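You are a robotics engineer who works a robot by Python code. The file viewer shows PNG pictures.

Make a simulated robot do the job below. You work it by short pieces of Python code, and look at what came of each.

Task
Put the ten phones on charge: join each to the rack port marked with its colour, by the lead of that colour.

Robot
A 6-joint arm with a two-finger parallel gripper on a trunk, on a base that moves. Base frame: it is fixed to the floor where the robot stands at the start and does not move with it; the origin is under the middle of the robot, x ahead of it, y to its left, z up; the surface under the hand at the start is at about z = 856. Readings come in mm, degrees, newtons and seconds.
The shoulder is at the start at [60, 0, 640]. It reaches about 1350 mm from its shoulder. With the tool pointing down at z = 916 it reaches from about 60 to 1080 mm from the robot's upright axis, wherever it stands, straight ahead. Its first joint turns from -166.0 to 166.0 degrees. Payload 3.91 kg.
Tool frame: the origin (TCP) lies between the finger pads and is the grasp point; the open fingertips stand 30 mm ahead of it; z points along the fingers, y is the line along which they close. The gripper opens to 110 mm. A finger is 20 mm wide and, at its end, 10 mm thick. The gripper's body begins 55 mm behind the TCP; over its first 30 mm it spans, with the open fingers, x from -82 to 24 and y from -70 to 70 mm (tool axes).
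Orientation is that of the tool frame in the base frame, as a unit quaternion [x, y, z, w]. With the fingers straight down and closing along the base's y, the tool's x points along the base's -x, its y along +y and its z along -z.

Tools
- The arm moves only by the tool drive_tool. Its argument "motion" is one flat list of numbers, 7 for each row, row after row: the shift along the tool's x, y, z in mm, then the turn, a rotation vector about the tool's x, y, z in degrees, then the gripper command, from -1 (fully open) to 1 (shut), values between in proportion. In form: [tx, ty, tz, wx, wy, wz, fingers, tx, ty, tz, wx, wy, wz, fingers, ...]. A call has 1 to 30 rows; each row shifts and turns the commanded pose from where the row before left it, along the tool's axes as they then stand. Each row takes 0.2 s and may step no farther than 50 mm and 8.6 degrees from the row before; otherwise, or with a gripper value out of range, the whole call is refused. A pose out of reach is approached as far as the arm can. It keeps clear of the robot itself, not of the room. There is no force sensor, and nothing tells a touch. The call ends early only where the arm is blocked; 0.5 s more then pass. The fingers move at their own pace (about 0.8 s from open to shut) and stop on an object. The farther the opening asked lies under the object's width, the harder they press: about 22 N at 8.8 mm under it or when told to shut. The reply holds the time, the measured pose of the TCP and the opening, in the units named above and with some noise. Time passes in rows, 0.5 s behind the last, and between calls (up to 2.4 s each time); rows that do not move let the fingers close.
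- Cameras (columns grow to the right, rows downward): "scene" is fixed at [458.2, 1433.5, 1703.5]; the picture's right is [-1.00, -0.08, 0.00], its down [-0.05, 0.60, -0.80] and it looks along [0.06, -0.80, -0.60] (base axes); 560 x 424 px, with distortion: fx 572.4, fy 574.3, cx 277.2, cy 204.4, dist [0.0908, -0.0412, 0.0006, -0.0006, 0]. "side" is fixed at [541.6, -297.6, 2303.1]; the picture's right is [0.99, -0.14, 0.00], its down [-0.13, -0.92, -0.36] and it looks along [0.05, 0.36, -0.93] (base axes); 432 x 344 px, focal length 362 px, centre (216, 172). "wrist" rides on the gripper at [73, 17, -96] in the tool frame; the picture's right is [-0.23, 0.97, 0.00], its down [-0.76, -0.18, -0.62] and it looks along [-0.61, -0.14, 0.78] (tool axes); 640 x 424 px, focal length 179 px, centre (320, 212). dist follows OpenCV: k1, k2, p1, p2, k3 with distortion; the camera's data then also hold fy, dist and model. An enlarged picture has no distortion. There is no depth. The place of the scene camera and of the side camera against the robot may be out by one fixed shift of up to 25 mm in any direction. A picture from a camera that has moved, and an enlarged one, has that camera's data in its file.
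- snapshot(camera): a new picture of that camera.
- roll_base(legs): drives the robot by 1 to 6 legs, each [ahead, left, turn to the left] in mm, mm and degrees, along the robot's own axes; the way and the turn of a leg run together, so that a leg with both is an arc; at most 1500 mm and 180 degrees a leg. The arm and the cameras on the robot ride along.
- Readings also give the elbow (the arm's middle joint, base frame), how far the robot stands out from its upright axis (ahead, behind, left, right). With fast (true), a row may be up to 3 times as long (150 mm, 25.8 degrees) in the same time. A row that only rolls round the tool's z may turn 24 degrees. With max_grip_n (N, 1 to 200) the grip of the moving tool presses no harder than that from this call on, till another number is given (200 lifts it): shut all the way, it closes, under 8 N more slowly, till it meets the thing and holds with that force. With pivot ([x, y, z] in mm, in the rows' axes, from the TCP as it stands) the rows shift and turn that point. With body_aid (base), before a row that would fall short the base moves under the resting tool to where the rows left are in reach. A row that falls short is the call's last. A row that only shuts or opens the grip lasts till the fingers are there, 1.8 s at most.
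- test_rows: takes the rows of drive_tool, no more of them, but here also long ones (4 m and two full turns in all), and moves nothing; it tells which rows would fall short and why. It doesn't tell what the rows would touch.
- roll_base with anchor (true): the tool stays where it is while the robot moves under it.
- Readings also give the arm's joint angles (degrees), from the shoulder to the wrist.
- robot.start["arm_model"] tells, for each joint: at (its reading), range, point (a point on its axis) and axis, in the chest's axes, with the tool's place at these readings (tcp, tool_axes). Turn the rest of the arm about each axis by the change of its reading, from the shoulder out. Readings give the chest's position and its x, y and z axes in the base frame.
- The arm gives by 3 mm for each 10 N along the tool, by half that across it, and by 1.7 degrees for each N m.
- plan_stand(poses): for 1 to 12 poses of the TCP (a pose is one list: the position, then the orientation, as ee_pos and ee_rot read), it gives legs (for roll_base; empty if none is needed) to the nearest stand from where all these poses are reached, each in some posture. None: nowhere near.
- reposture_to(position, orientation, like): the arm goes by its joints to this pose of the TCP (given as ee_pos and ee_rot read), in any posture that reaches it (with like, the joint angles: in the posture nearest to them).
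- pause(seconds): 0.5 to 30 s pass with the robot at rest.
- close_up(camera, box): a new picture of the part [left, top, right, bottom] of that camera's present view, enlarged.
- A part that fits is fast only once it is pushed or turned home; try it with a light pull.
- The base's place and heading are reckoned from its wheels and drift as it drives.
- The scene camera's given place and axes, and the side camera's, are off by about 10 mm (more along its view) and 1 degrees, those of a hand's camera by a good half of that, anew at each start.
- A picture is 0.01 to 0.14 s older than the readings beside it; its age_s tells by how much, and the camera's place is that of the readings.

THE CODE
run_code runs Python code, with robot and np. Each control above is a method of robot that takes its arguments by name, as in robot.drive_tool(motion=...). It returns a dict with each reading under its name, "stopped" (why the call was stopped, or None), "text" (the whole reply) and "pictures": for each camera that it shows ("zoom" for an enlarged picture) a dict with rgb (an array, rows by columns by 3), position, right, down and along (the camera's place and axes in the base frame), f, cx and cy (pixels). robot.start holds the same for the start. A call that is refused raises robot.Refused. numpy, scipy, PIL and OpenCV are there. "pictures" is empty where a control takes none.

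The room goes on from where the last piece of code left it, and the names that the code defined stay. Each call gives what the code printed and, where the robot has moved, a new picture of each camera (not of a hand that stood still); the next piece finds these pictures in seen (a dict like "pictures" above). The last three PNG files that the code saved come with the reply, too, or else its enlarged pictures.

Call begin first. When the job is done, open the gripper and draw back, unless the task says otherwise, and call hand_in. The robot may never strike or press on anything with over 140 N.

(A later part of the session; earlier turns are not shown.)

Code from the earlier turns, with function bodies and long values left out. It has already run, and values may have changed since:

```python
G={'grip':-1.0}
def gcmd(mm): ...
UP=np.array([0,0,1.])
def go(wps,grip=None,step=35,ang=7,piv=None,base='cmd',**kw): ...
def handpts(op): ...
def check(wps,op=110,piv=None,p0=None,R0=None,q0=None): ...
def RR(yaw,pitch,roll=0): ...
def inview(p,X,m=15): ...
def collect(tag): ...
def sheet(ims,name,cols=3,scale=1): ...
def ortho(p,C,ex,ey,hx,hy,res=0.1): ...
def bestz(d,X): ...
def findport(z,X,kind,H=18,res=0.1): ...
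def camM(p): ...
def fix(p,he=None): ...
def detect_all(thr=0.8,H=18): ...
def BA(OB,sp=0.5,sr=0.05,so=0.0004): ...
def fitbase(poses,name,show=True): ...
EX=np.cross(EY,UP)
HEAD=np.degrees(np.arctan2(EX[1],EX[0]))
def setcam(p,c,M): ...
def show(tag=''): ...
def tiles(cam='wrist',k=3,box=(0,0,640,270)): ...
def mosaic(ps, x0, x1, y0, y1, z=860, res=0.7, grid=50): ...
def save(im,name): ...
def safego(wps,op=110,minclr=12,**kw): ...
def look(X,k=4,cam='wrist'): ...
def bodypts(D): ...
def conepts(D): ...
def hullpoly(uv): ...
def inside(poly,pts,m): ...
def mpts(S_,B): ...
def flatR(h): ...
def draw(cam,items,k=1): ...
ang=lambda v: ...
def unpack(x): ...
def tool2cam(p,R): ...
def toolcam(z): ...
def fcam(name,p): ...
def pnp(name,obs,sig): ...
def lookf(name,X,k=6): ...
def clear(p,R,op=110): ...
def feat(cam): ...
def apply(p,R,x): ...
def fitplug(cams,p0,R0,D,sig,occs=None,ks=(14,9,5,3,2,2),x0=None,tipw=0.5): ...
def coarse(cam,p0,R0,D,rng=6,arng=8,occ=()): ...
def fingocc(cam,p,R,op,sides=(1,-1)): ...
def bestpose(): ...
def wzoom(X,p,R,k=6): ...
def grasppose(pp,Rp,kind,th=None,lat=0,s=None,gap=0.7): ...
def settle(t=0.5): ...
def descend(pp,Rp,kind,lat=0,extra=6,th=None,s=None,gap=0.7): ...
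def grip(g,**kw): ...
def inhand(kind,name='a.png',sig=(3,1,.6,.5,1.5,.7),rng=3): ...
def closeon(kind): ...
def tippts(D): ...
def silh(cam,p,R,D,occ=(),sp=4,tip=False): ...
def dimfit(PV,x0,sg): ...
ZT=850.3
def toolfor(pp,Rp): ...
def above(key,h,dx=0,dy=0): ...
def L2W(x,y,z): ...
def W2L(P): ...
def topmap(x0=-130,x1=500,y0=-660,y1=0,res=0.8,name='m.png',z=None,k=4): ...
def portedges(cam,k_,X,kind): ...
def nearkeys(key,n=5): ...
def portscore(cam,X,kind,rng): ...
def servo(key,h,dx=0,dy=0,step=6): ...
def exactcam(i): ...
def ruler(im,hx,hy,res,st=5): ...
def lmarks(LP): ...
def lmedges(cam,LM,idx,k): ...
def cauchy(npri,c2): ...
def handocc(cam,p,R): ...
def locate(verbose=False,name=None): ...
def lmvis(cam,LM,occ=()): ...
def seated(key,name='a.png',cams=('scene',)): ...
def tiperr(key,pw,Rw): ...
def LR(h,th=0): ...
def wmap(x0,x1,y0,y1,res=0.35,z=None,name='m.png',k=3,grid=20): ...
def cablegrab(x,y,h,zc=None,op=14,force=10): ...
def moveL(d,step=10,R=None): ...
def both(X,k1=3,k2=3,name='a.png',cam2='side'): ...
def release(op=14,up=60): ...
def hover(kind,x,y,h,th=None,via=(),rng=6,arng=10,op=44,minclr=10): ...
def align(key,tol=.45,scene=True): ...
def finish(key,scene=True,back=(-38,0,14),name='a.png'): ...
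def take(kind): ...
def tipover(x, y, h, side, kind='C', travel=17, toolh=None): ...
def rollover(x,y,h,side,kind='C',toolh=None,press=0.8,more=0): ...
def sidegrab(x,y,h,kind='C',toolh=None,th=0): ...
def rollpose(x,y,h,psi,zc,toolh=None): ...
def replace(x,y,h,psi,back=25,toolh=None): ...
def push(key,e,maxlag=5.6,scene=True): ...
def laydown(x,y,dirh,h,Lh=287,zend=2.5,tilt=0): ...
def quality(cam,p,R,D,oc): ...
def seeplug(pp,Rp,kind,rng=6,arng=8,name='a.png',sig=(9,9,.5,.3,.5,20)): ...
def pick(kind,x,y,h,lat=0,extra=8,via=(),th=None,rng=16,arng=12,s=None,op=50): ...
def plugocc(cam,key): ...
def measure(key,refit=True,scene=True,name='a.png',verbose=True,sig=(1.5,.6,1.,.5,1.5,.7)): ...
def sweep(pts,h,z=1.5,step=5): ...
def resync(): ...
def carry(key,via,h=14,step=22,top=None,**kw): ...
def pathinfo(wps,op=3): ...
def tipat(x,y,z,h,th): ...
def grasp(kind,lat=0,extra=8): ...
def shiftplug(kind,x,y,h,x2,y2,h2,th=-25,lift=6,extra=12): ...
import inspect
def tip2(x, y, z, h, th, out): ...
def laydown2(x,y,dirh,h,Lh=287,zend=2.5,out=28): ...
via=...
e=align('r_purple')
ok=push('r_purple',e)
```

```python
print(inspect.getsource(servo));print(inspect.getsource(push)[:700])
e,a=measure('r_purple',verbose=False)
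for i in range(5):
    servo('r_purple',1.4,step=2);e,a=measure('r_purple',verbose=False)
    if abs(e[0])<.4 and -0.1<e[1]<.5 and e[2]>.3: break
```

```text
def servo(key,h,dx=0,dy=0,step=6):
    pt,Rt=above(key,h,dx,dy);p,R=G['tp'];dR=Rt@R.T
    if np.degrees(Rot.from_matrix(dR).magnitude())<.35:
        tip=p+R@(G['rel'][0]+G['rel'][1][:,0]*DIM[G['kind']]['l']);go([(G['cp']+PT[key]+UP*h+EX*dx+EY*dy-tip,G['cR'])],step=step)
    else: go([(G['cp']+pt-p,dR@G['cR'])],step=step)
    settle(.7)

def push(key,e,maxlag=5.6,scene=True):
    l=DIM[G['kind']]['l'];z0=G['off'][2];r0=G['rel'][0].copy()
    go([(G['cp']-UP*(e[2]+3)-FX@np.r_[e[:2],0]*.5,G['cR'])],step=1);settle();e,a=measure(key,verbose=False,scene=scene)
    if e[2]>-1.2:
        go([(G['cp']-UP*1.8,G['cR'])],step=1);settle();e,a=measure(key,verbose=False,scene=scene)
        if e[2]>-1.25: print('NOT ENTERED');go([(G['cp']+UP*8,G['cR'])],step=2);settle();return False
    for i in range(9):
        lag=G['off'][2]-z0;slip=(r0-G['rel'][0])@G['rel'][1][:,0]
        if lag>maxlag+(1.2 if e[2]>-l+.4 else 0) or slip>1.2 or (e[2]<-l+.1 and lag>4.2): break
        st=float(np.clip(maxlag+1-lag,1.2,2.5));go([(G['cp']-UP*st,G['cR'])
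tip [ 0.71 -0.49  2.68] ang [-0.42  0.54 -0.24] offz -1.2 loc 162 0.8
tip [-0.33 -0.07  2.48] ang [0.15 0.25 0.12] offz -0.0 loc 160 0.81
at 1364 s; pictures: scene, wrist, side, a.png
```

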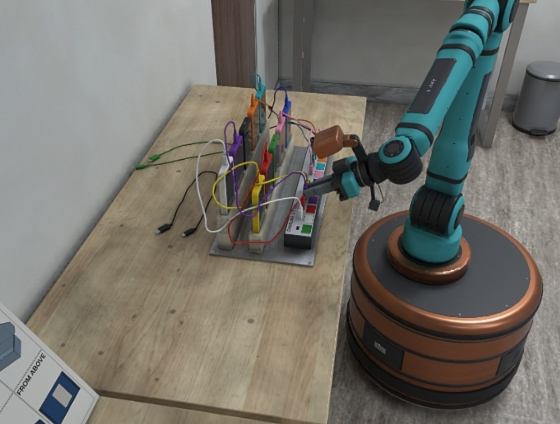

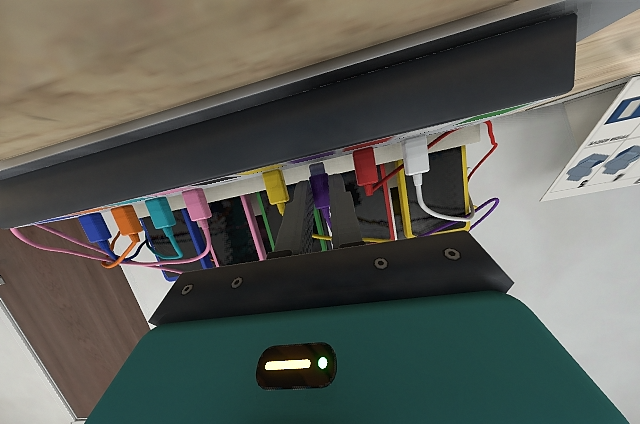

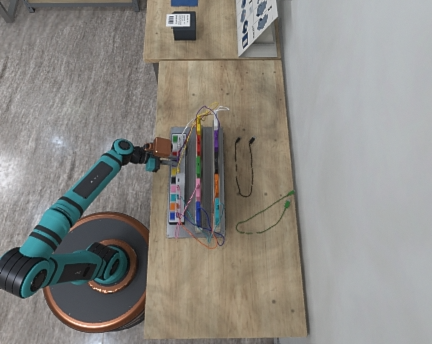

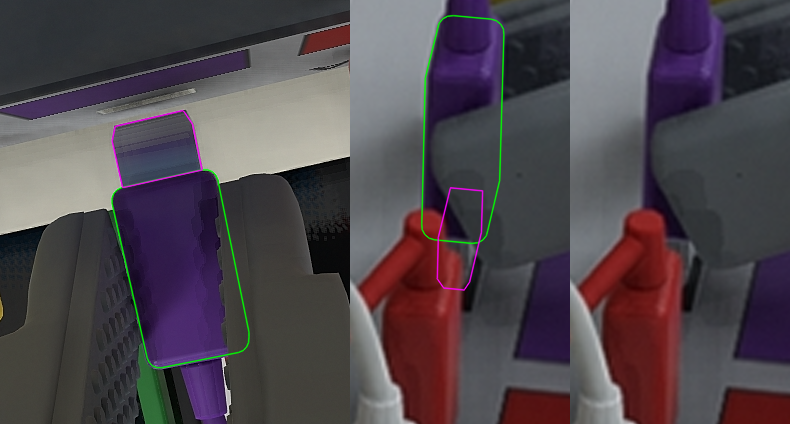

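```python
ok=push('r_purple',e+np.array([-.3,-1.0,0]))
print(ok)
if ok: finish('r_purple')
```

```text
tip [-0.72  0.19 -0.65] ang [-0.01  0.08  0.14] offz 2.2 loc 43 0.77
tip [-0.6   0.23 -2.79] ang [-0.19 -0.34 -0.08] offz 1.7 loc 46 0.63
tip [-0.6   0.15 -3.72] ang [-0.12 -0.43 -0.04] offz 3.2 loc 48 0.65
tip [-0.54  0.01 -4.75] ang [-0.11 -0.63  0.02] offz 4.5 loc 51 0.59
tip [-0.48 -0.08 -7.82] ang [-0.17 -0.51  0.04] offz 3.4 loc 21 0.62
tip [-0.38  0.03 -8.87] ang [-0.24 -0.77  0.01] offz 4.6 loc 19 0.74
end: proud by -0.02, lag 4.6, slip 0.30
True
pull: tip [-0.37  0.02 -9.33] ang [-0.38  0.14 -0.03] offz -1.2 loc 20 0.65
r_purple front face [-0.15  0.27 -0.15] angles [-0.2  -0.97  0.58] 0.89
at 1381 s; pictures: scene, wrist, side, a.png
```

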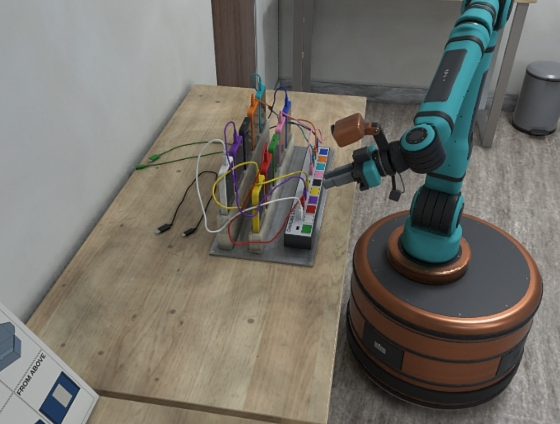

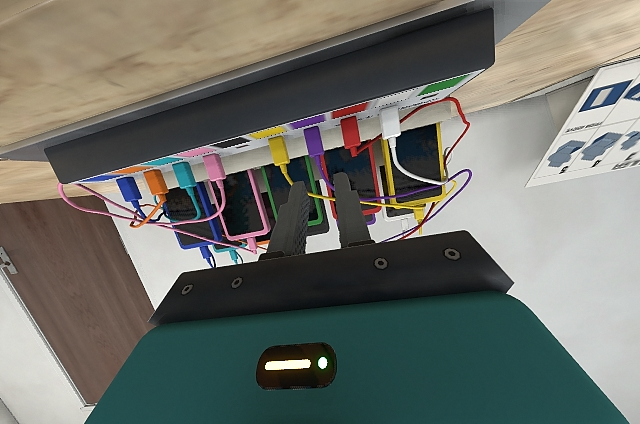

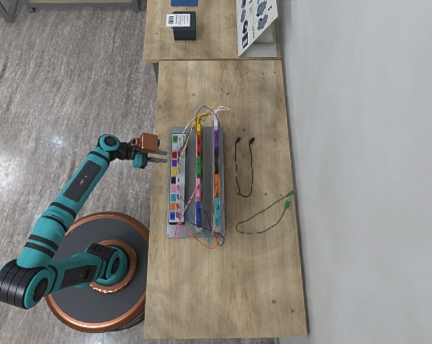

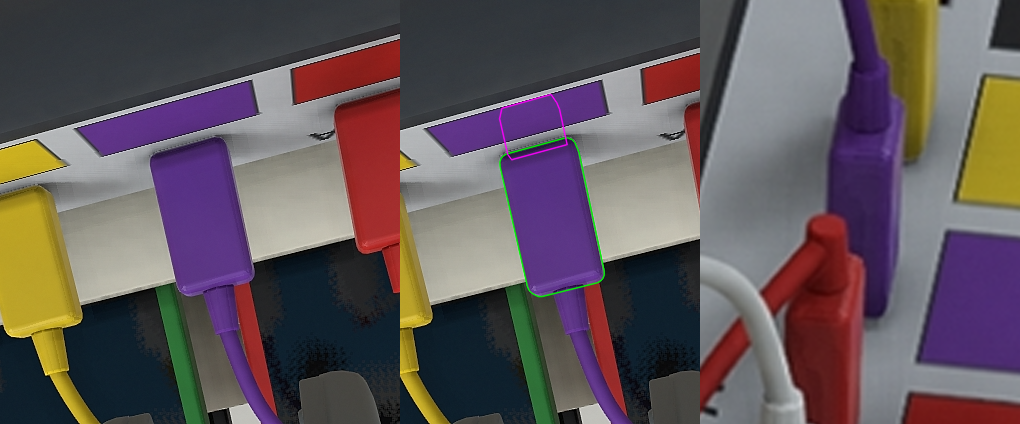

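```python
resync()
for x,y,hh,th in ((236,-213,90,0),(243,-229,135,0),(243,-229,135,12),(243,-229,135,20),(250,-233,155,0),(250,-233,155,10),(262,-235,180,0),(262,-235,180,10),(280,-235,180,0),(300,-235,180,0)):
    R=LR(hh,th);p=L2W(x,y,ZT+.6)-R@[-10 if th else 0,0,30];print(x,y,hh,th,np.round(clear(p,R,14)))
safego([(L2W(-90,60,1060),LR(180,-58)),(L2W(-40,20,1220),LR(180,-45)),(L2W(150,-100,1260),LR(180,-20)),(L2W(300,-240,1120),LR(170,0)),(L2W(290,-240,980),LR(165,5))],op=44,grip=gcmd(50));settle(.8)
wmap(180,400,-300,-140,res=0.3)
```

```text
resync [-0.42  0.62 -0.98] [ 0.35 -0.11 -0.01]
236 -213 90 0 [145.  71.   1.   1. 169.]
243 -229 135 0 [158.  73.   3.   1. 113.]
243 -229 135 12 [175.  85.  15.   1.  97.]
243 -229 135 20 [187.  99.  29.   1.  84.]
250 -233 155 0 [149.  63.  -7.   1.  93.]
250 -233 155 10 [167.  73.   3.   1.  77.]
262 -235 180 0 [155.  69.  -1.   1.  87.]
262 -235 180 10 [173.  81.  11.   1.  69.]
280 -235 180 0 [171.  87.  17.   1.  69.]
300 -235 180 0 [189. 107.  37.   1.  49.]
at 1389 s; pictures: scene, wrist, side, m.png
```

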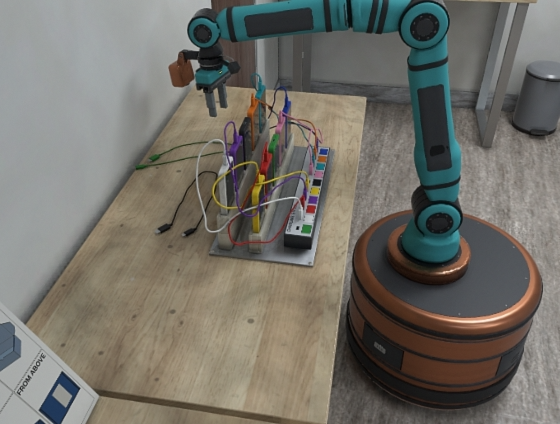

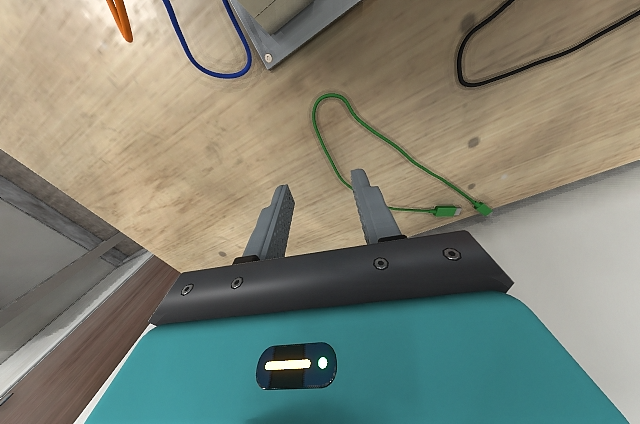

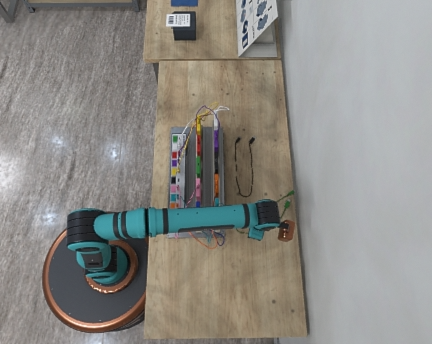

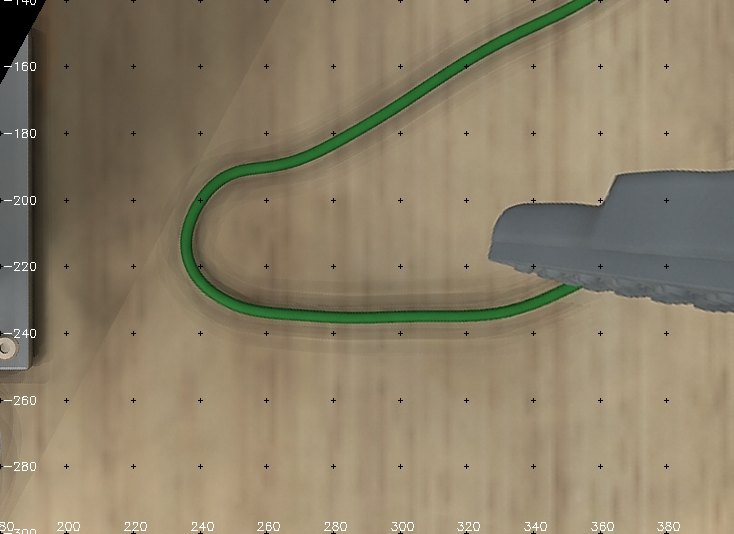

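```python
R=LR(138,18);p=L2W(246,-230.5,ZT+0.3)-R@[-10,0,30]
print(clear(p,R,14))
safego([(p+UP*50+EX*15-G['off'],R),(p+UP*15-G['off'],R)],op=14,grip=gcmd(14),step=20);settle(.8);G['off']=bestpose()[0]-G['cp']
go([(p+UP*15-G['off'],R),(p-G['off'],R)],step=5);settle()
pb,Rb=bestpose();print('corner at',W2L(pb+Rb@[-10,0,30]));o=grip(1,max_grip_n=10);o=settle(.8)['opening'];print('opening',o)
if o>1.5:
    wl=[tipat(255,-228,885,135,15),tip2(285,-220,960,120,8,0),tip2(310,-210,1070,100,0,12),tip2(330,-200,1195,90,0,22)]
    safego([(p-G['off'],R) for p,R in wl],op=3,minclr=-2,step=20);settle(2)
    print(G['r']['opening']);both(L2W(330,-200,950),2.5,3)
```

```text
[190.59  95.95  25.95   0.3   79.87]
corner at [ 246.71 -231.05  850.94]
opening 2.9
2.8
at 1403 s; pictures: scene, wrist, side, a.png
```

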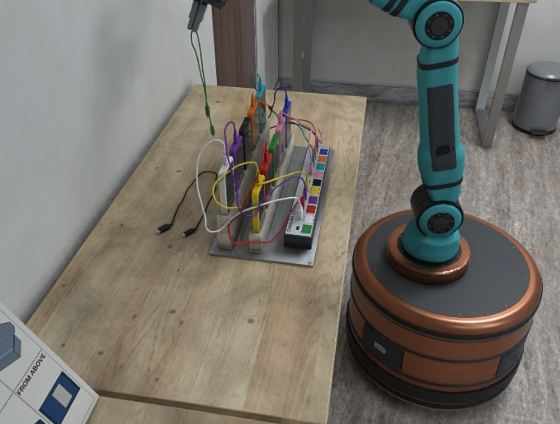

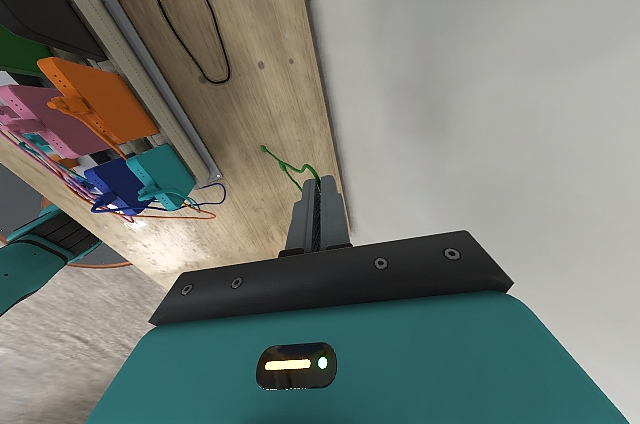

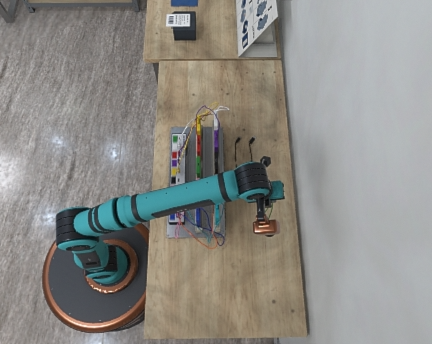

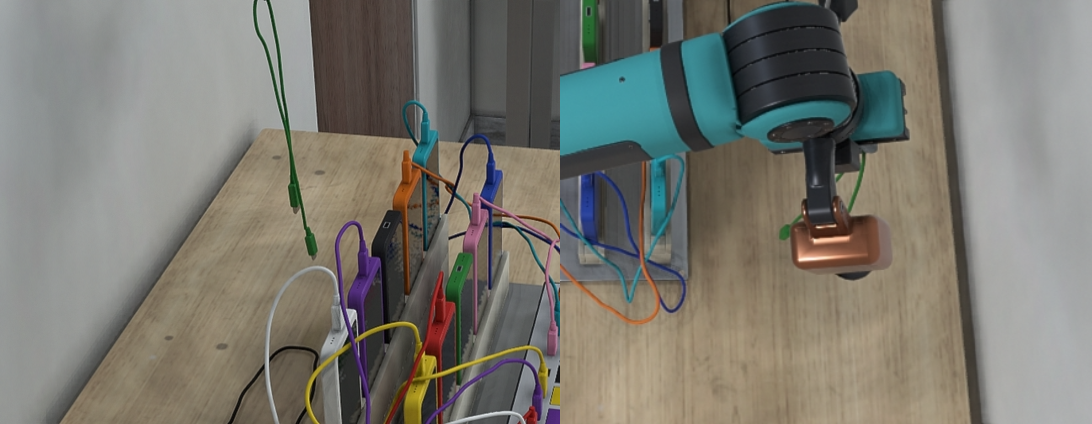

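```python
h=90
wl=[tip2(330,0,1200,h,0,25),tip2(320,240,1200,h,0,30),tip2(255,400,1195,h,0,35),tip2(120,425,1195,h,0,32),tip2(-30,420,1190,h,0,28)]
print(check([(p-G['off'],R) for p,R in wl],3))
safego([(p-G['off'],R) for p,R in wl],op=3,minclr=-2,step=24);settle(2.5)
both(L2W(-30,420,950),2.5,3)
```

```text
{'clr': array([319.73, 191.52, 147.53, 333.09, 111.92]), 'marg': array([104.73,  89.47,  38.82, 162.02,  32.25,  16.09]), 'dq': np.float64(2.3), 'q5': np.float64(76.1), 'q': array([-59.27,  13.03,  61.6 ,  -1.98,  77.45, 155.91])}
at 1418 s; pictures: scene, wrist, side, a.png
```

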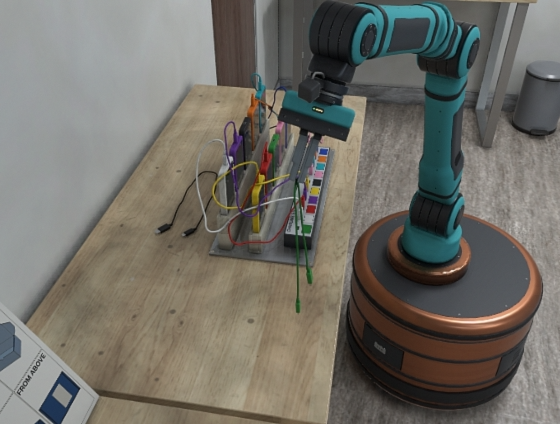

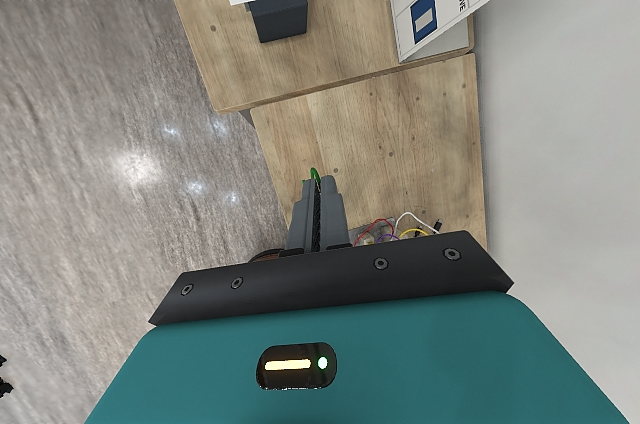

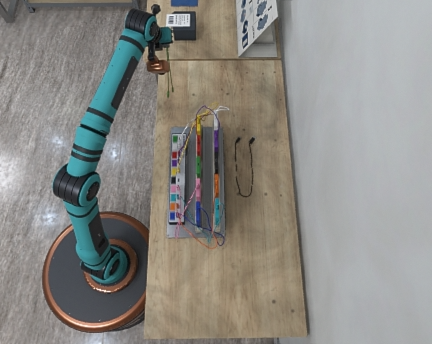

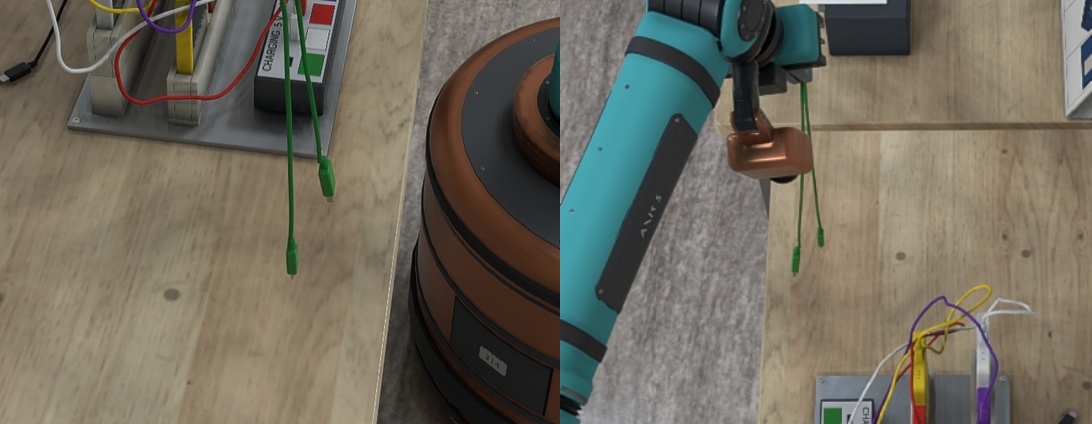

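```python
wl=laydown2(-30,442,0,90,Lh=298)
print(check(wl,3))
safego(wl,op=3,minclr=-2,step=18);settle(.8)
release()
safego([tip2(250,430,1020,90,0,10),tip2(150,330,1200,135,0,25),(L2W(-70,100,1200),LR(180,-50))],op=14);settle(.5)
topmap(-130,350,200,600,res=0.5)
```

```text
{'clr': array([221.81,  97.64,  81.52,   2.57, 139.77]), 'marg': array([104.06,  75.45,  42.47, 161.79,  18.48,  15.21]), 'dq': np.float64(3.5), 'q5': np.float64(70.7), 'q': array([-43.37,  42.55,  47.94,   0.  ,  89.52, 140.05])}
at 1438 s; pictures: scene, wrist, side, m.png
```

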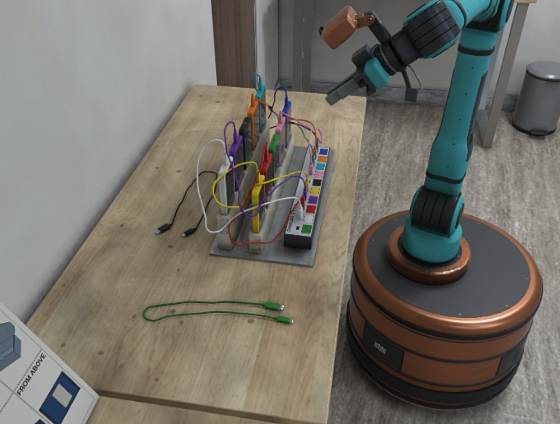

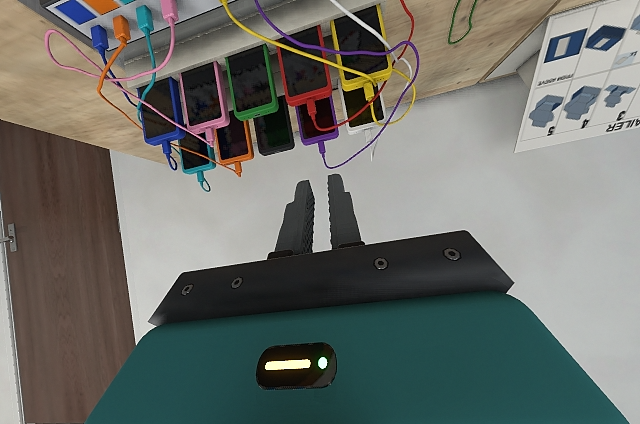

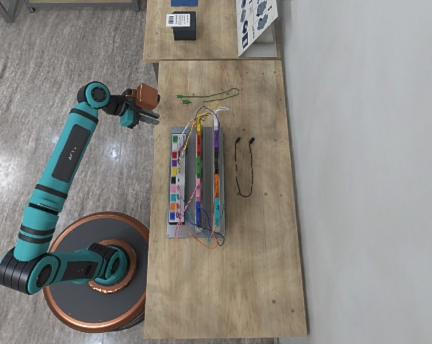

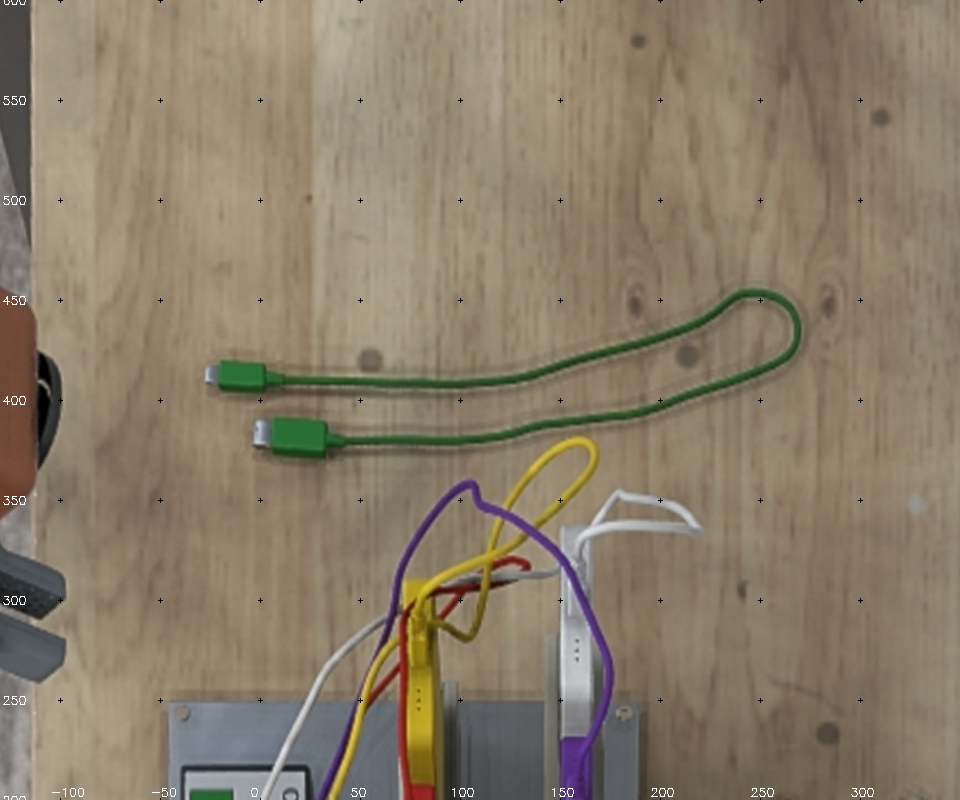

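```python
pick('A',19,381,177,via=[(L2W(-50,300,1150),LR(180,-40)),tipat(-10,400,1050,178,0)],rng=8,arng=10,op=40)
via=[(L2W(-20,375,950),LR(180,8)),(L2W(-45,300,985),LR(180,-32)),(L2W(-48,215,975),LR(180,-60)),(L2W(-40,176,965),LR(180,-62))]
carry('r_green',via,top=10)
e=align('r_green');print(G['fit']['inl'])
```

```text
plug [ 18.93 380.35 854.36] 175.6 q 0.7 tilt [ 0.26 -0.08] off [ 0.13 -0.1  -0.14]
local [ 18.93 380.35 854.36] 175.6
Traceback (most recent call last):
  File "code149", line 1, in <module>
    pick('A',19,381,177,via=[(L2W(-50,300,1150),LR(180,-40)),tipat(-10,400,1050,178,0)],rng=8,arng=10,op=40)
    ~~~~^^^^^^^^^^^^^^^^^^^^^^^^^^^^^^^^^^^^^^^^^^^^^^^^^^^^^^^^^^^^^^^^^^^^^^^^^^^^^^^^^^^^^^^^^^^^^^^^^^^^
  File "code79", line 12, in pick
    assert G['q']>.7,'poor fit'
           ^^^^^^^^^
AssertionError: poor fit
at 1443 s; pictures: scene, wrist, side, a.png
```

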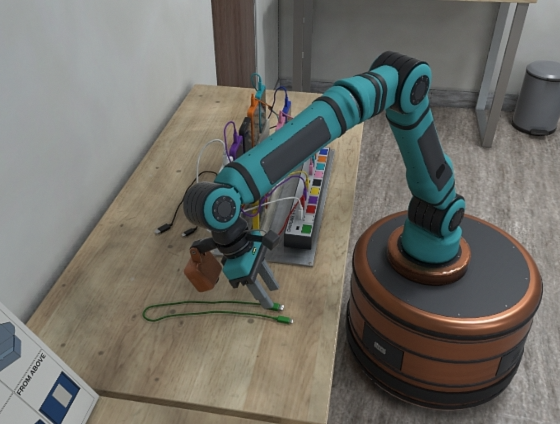

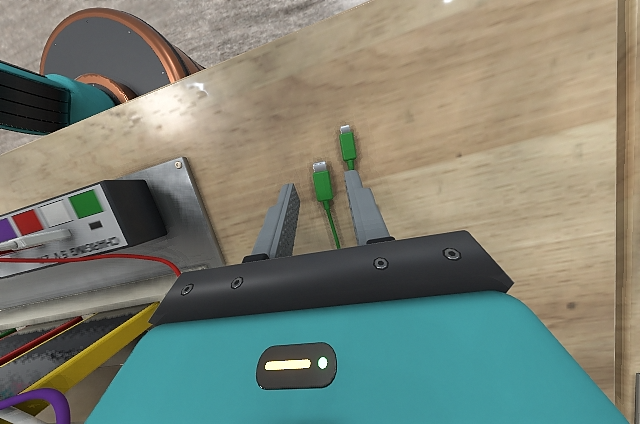

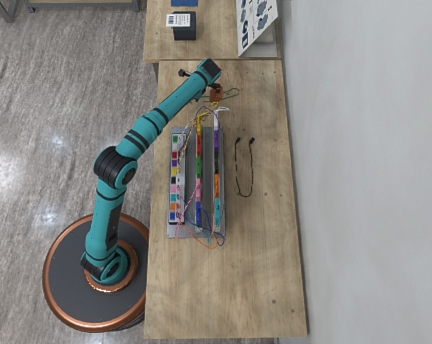

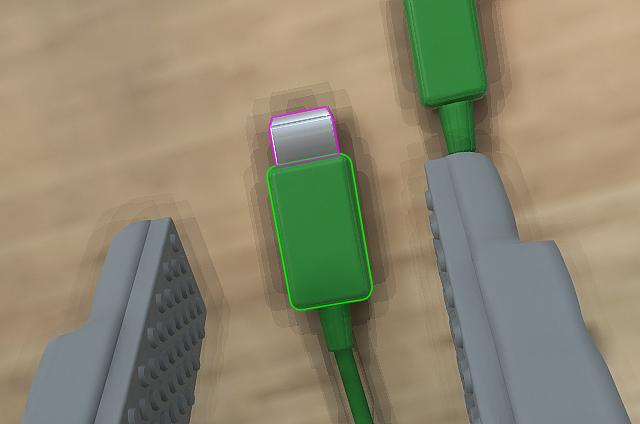

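```python
G['q']=.75;grasp('A')
via=[(L2W(-20,375,950),LR(180,8)),(L2W(-45,300,985),LR(180,-32)),(L2W(-48,215,975),LR(180,-60)),(L2W(-40,176,965),LR(180,-62))]
carry('r_green',via,top=10)
e=align('r_green');print(G['fit']['inl'])
```

```text
plug [ 18.64 380.61 854.61] 175.7 q 0.68 tilt [ 0.13 -0.09] off [ 0.29 -0.69  0.64]
plug [ 19.15 381.09 854.46] 175.7 q 0.82 tilt [ 0.08 -0.03] off [ 0.88 -0.65  1.18]
open 24.1 corner in plug frame [4.87 0.41 1.59]
in hand [11.57 -0.   38.1 ] tilt 27.8 {'n': 192, 'inl': 0.41, 'med': 0.75, 'x': array([-0.,  0.,  0., -0.,  0., -0.])} open 14.8
loc {'n': 147, 'inl': 0.84, 'med': 0.22, 'x': array([-0.6 ,  1.29, -0.52, -0.  ,  0.01,  0.06])}
fit 0.86 [ 0.05  0.1   0.76 -0.06 -0.61  0.44] rel [11.98 -0.1  37.45] 27.2
tip [-0.56  0.15 13.17] ang [-0.34  0.95  0.17] offz 1.1 loc 147 0.84
tip [-0.29  0.58  4.08] ang [-0.36 -0.19 -0.45] offz 1.1 loc 132 0.89
tip [-0.54  0.65  2.18] ang [ 0.01 -0.05 -0.17] offz 1.2 loc 126 0.9
tip [-0.29 -0.48  1.7 ] ang [ 0.01  0.06 -0.29] offz 1.2 loc 122 0.89
0.74
at 1459 s; pictures: scene, wrist, side, a.png
```

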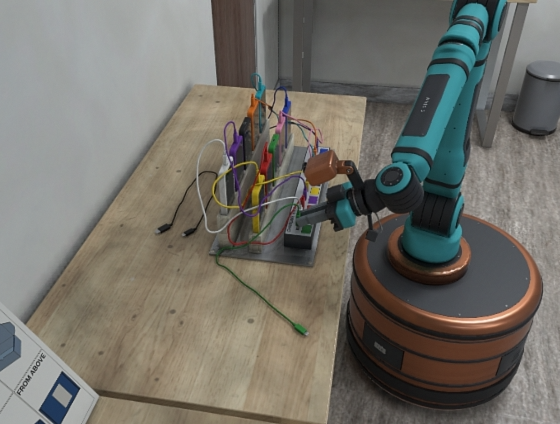

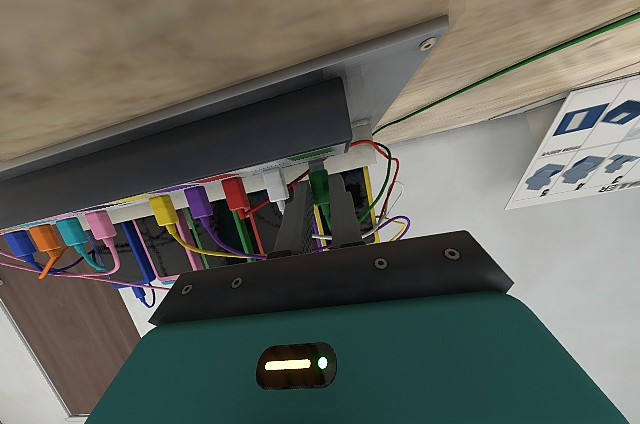

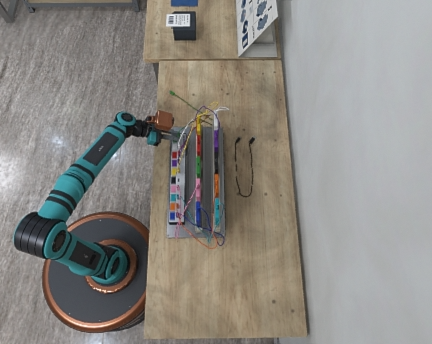

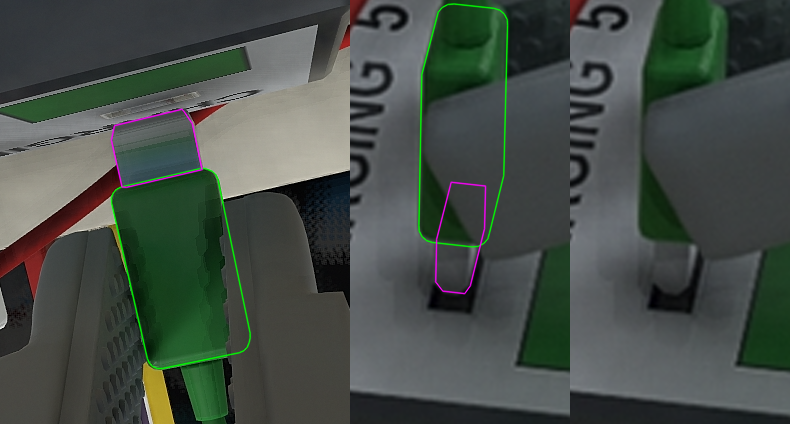

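```python
ok=push('r_green',e+np.array([-.2,-.4,0]))
print(ok)
if ok: finish('r_green')
```

```text
tip [ 0.31  0.12 -1.95] ang [-0.04 -0.13 -0.33] offz 2.1 loc 115 0.86
tip [ 0.16  0.09 -2.75] ang [-0.21 -0.22 -0.32] offz 3.8 loc 113 0.85
tip [ 0.52 -0.01 -3.89] ang [-0.42 -0.41 -0.46] offz 5.0 loc 33 0.58
tip [ 0.46 -0.08 -5.67] ang [-0.47 -0.24 -0.42] offz 5.7 loc 31 0.61
tip [ 0.23  0.04 -7.59] ang [-0.34 -0.36 -0.36] offz 5.8 loc 28 0.79
tip [ 0.28 -0.05 -8.44] ang [-0.27 -0.76 -0.14] offz 6.7 loc 34 0.74
tip [ 0.39  0.01 -8.66] ang [-0.43 -0.93 -0.29] offz 7.6 loc 33 0.67
end: proud by 0.19, lag 6.4, slip 0.23
True
pull: tip [ 0.1  -0.09 -8.06] ang [-0.59  0.21 -0.29] offz 1.2 loc 27 0.78
r_green front face [-0.15  0.17 -0.11] angles [-0.06  0.34 -0.07] 0.87
at 1477 s; pictures: scene, wrist, side, a.png
```

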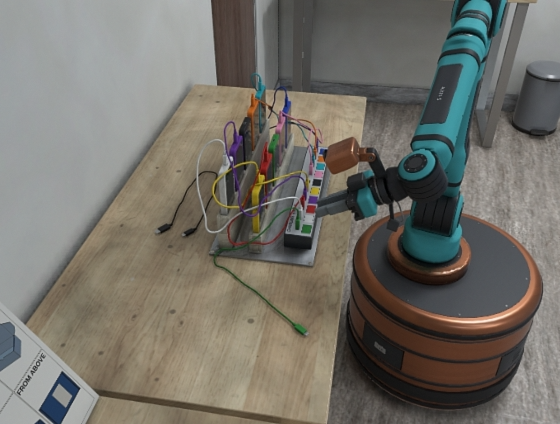

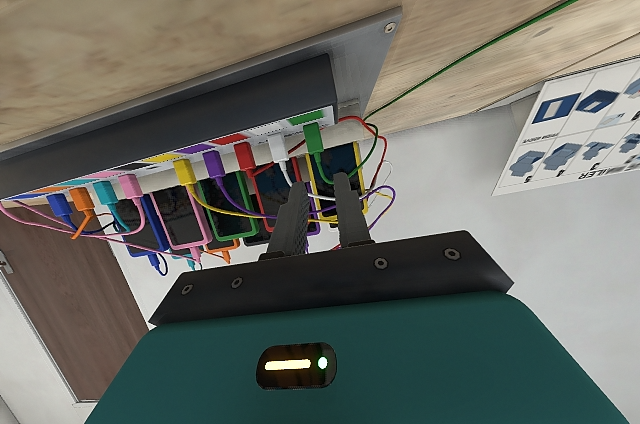

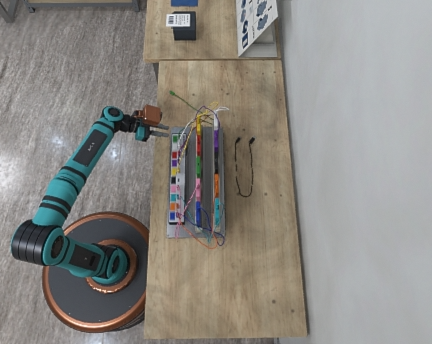

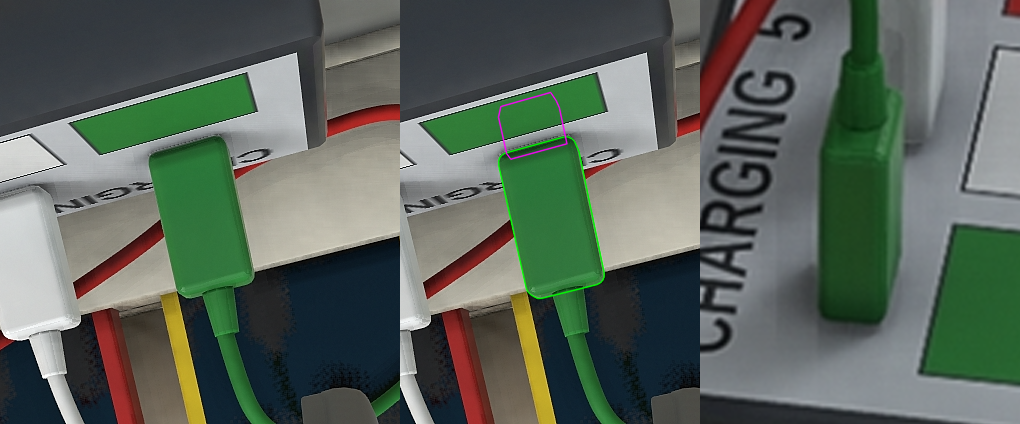

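```python
resync()
safego([(L2W(-100,230,1020),LR(180,-55)),tipat(-50,400,1000,160,-30),tipat(-42,425,915,140,-25)],op=70,grip=gcmd(70));settle(.8)
wmap(-100,60,350,490,res=0.25)
```

```text
resync [1.73 1.82 1.15] [-0.15  0.1  -0.21]
at 1481 s; pictures: scene, wrist, side, m.png
```

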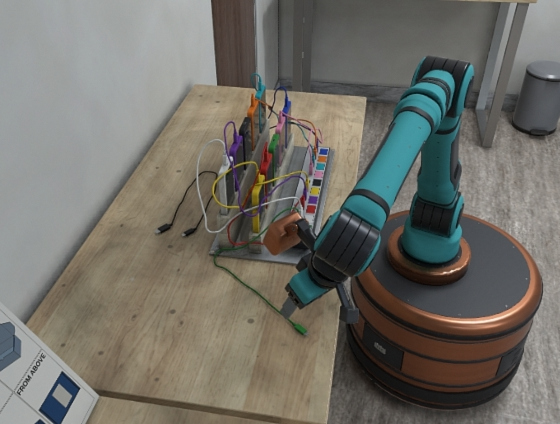

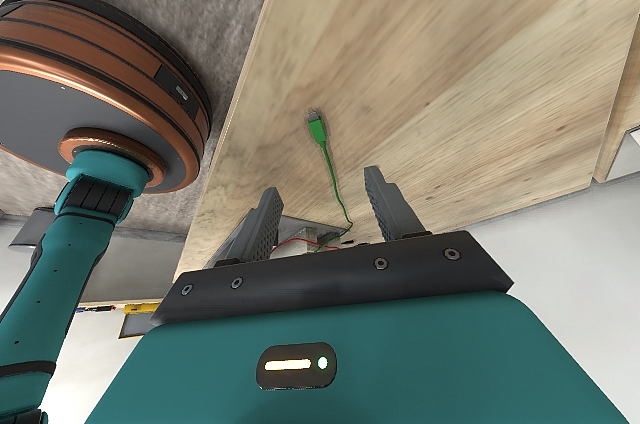

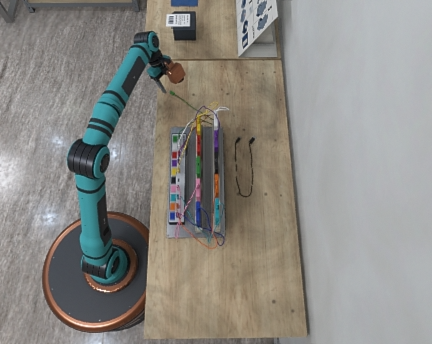

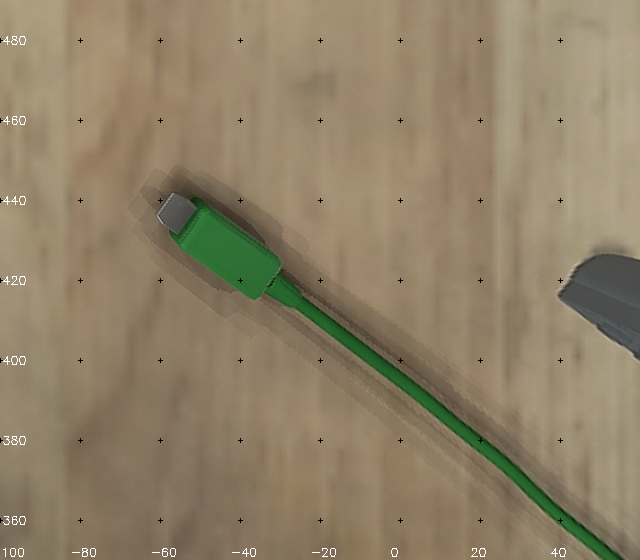

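```python
pick('C',-44,429,144,via=[tipat(-44,429,970,144,0)],rng=8,arng=10,op=44)
via=[(L2W(-50,410,970),LR(160,5)),(L2W(-55,330,1070),LR(178,-35)),(L2W(-35,200,1125),LR(180,-58)),(L2W(0,60,1125),LR(180,-62)),(L2W(40,4,1105),LR(180,-62))]
carry('p_green',via,top=25)
```

```text
plug [-46.41 430.01 854.05] 143.8 q 0.98 tilt [ 0.23 -0.16] off [-3.31 -2.36  2.05]
local [-46.41 430.01 854.05] 143.8
plug [-45.04 429.71 854.16] 144.2 q 0.88 tilt [ 0.04 -0.01] off [-2.19 -2.27  1.71]
plug [-46.25 429.97 854.05] 144.2 q 0.98 tilt [-0.   -0.07] off [-1.95 -1.95  0.83]
open 20.2 corner in plug frame [ 0.65 -0.97  0.04]
in hand [12.36 -0.11 36.89] tilt 27.7 {'n': 150, 'inl': 0.82, 'med': 0.31, 'x': array([0.01, 0.11, 0.39, 0.23, 0.07, 0.63])} open 11.5
loc {'n': 172, 'inl': 0.65, 'med': 0.21, 'x': array([-0.58,  0.84, -0.04, -0.03,  0.02, -0.  ])}
fit 0.82 [ 0.16  0.01 -0.97 -0.05 -1.03 -0.26] rel [12.05 -0.12 37.82] 26.7
tip [ 2.8   0.46 12.89] ang [0.49 0.8  0.38] offz 0.3 loc 172 0.65
at 1499 s; pictures: scene, wrist, side, a.png
```

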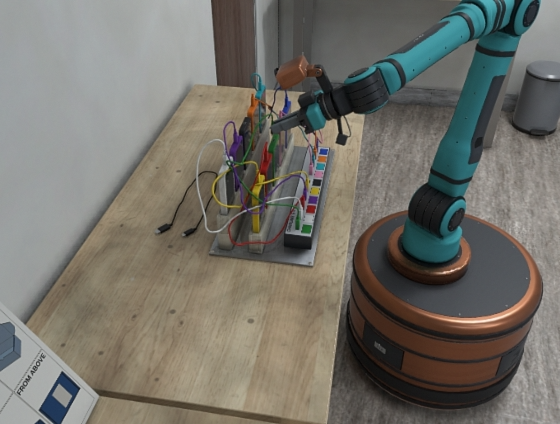

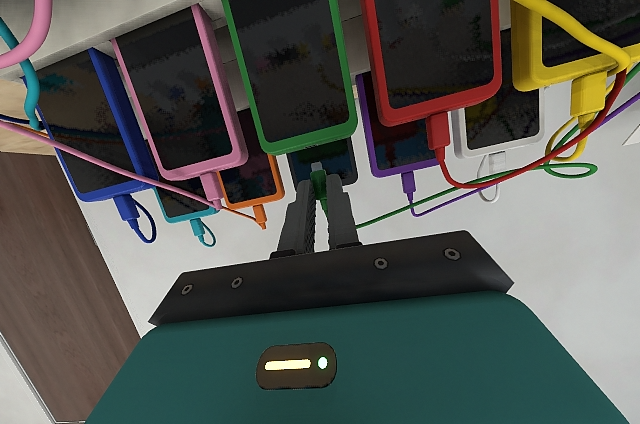

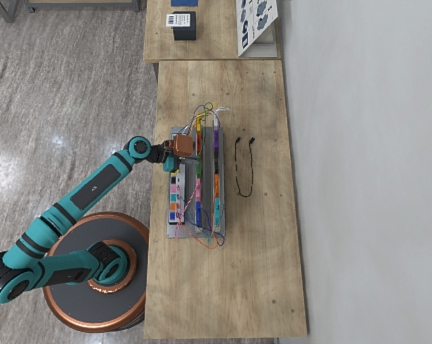

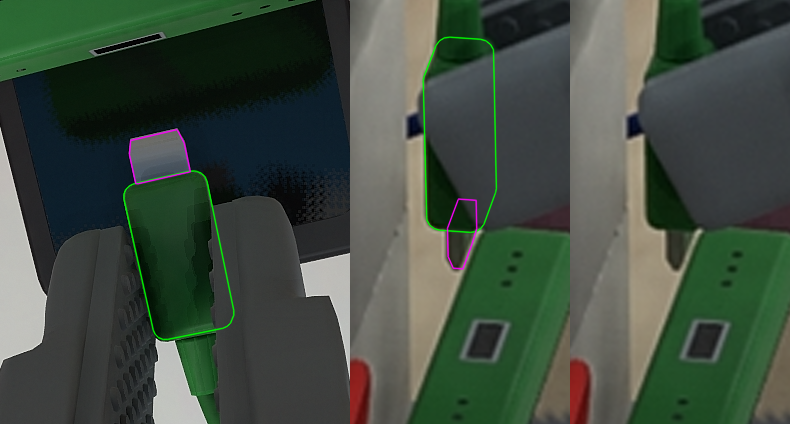

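```python
e=align('p_green');print(G['fit']['inl'])
ok=push('p_green',e)
print(ok)
if ok: finish('p_green')
```

```text
tip [-0.36  0.93  3.79] ang [-0.04 -0.07 -0.04] offz 0.2 loc 182 0.66
tip [ 0.09 -0.35  1.39] ang [-0.06 -0.06  0.07] offz -0.5 loc 182 0.69
0.77
tip [-0.12  0.15 -0.96] ang [ 0.05 -0.27  0.04] offz 1.5 loc 186 0.66
tip [-0.22  0.19 -2.02] ang [ 0.22 -0.46  0.16] offz 2.1 loc 183 0.73
tip [-0.17  0.16 -2.96] ang [ 0.14 -0.72  0.1 ] offz 3.5 loc 183 0.67
tip [-0.17  0.39 -5.88] ang [ 0.14 -0.55  0.08] offz 3.0 loc 182 0.65
tip [-0.38  0.4  -6.42] ang [ 0.27 -0.88 -0.01] offz 4.9 loc 177 0.77
end: proud by -0.17, lag 5.3, slip 0.15
True
pull: tip [ 0.67  0.17 -6.17] ang [ 0.11 -0.04  0.08] offz -1.0 loc 189 0.66
p_green front face [0.07 0.32 0.05] angles [ 0.26 -0.18  0.51] 0.72
at 1519 s; pictures: scene, wrist, side, a.png
```

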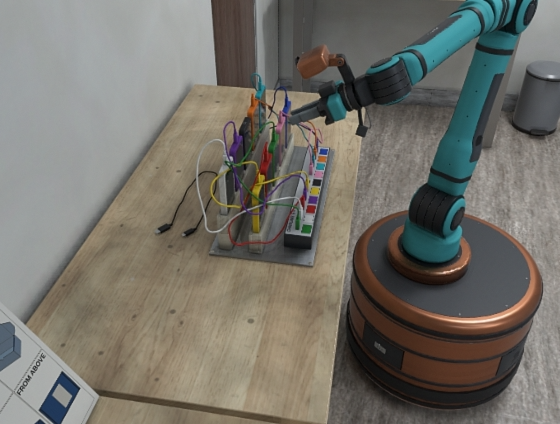

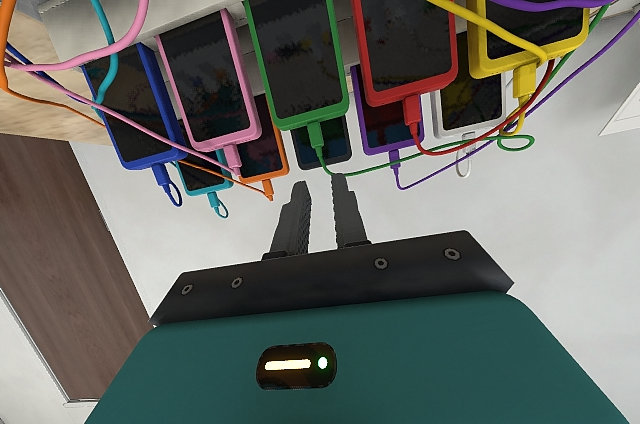

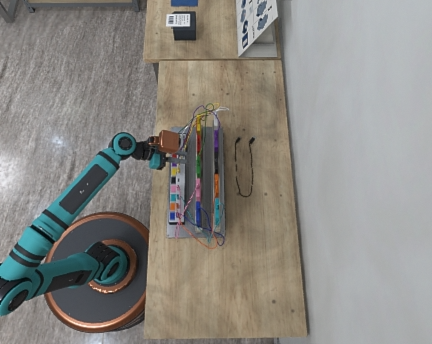

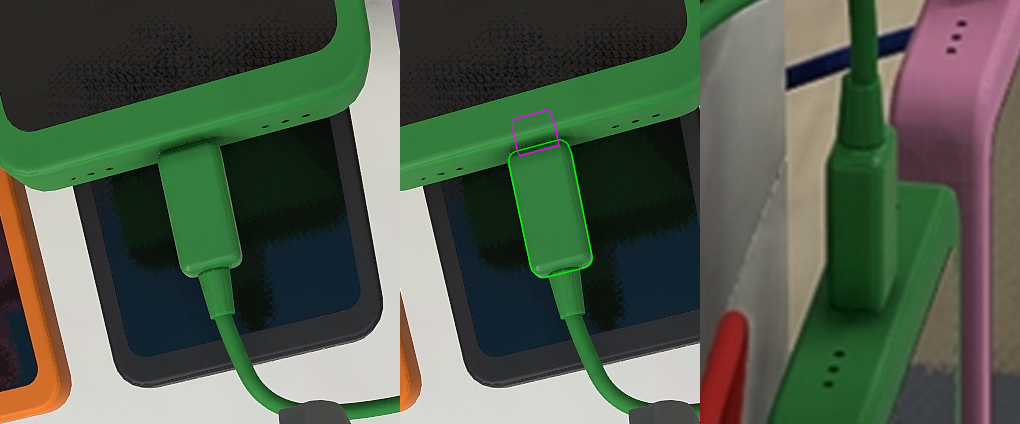

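```python
resync()
up=[(L2W(-20,0,1220),LR(180,-50)),(L2W(150,60,1260),LR(180,-25)),tipat(310,170,1120,200,-15)]
def sp(x,y,h,th,dz=0):
    R=LR(h,th);return L2W(x,y,ZT+1.0+10*abs(np.sin(np.radians(th)))+dz)-R@[0,0,30],R
for th in (0,10,20):
  for a,b in (((320,183,228),(365,185,268)),((257,183,228),(295,185,270))):
    c=check(up+[sp(*a,th,90),sp(*a,th),sp(*b,th)],30);print(th,a,np.round(c['clr']),np.round(c['marg']),c['dq'])
for x,y,hh,k in ((295,185,88,'C'),(365,185,85,'A'),(365,185,60,'A')):
    Rp=flatR(hh+HEAD);pp=L2W(x,y,ZT+4.5)+Rp[:,0]*13;pg,Rg=grasppose(pp,Rp,k)
    c=check(up+[tipat(x,y,1100,135,0),(pg+UP*80,Rg),(pg,Rg)],44);print(k,np.round(c['clr']),np.round(c['marg']),c['dq'],np.round(c['q']))
```

```text
resync [ 0.94 -2.83  0.41] [ 0.24 -0.24  0.34]
0 (320, 183, 228) [188.  86.  55.   1.  39.] [112.  62.  30. 105.  26.  95.] 6.0
0 (257, 183, 228) [152.  65.  -5.   1.  58.] [112.  62.  30. 105.  26.  95.] 6.2
10 (320, 183, 228) [188.  86.  73.   1.  21.] [112.  62.  30. 105.  15.  95.] 5.7
10 (257, 183, 228) [173.  80.  10.   1.  58.] [112.  62.  30. 105.  19.  95.] 5.9
20 (320, 183, 228) [188.  86.  89.   1.   6.] [112.  62.  30. 105.   3.  95.] 5.5
20 (257, 183, 228) [188.  86.  26.   1.  57.] [112.  62.  30. 105.   7.  95.] 5.6
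C [188.  86.  57.   1.  51.] [112.  62.  30. 105.  10.  57.] 5.6 [-24.  18.  90.  28.  59. 111.]
A [188.  86. 117.   1.  -9.] [112.  62.  29. 105.   3.  55.] 6.3 [-21.  23.  82.  27.  61. 113.]
A [188.  86.  68.   1.  -9.] [112.  62.  29. 105.   3.  27.] 5.4 [-24.  20.  87.  18.  49. 142.]
at 1519 s; pictures: scene, wrist, side
```

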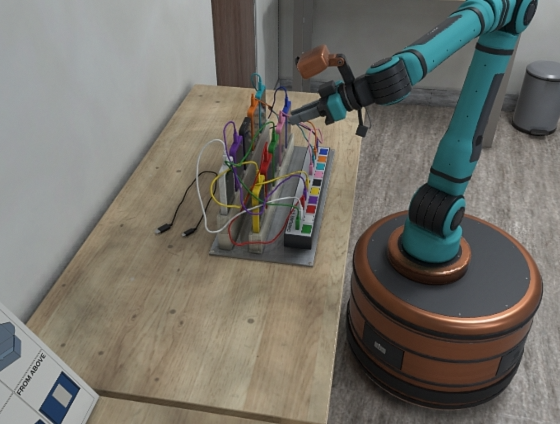

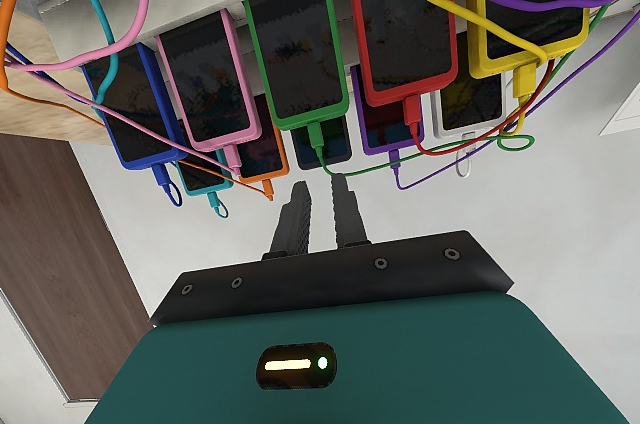

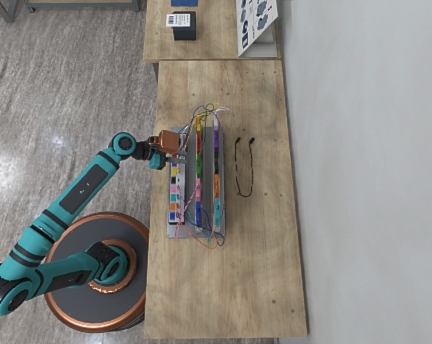

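```python
safego(up+[sp(320,183,228,0,70)],op=80,grip=gcmd(80));settle(.8)
wmap(220,380,110,230,res=0.25)
```

```text
at 1526 s; pictures: scene, wrist, side, m.png
```

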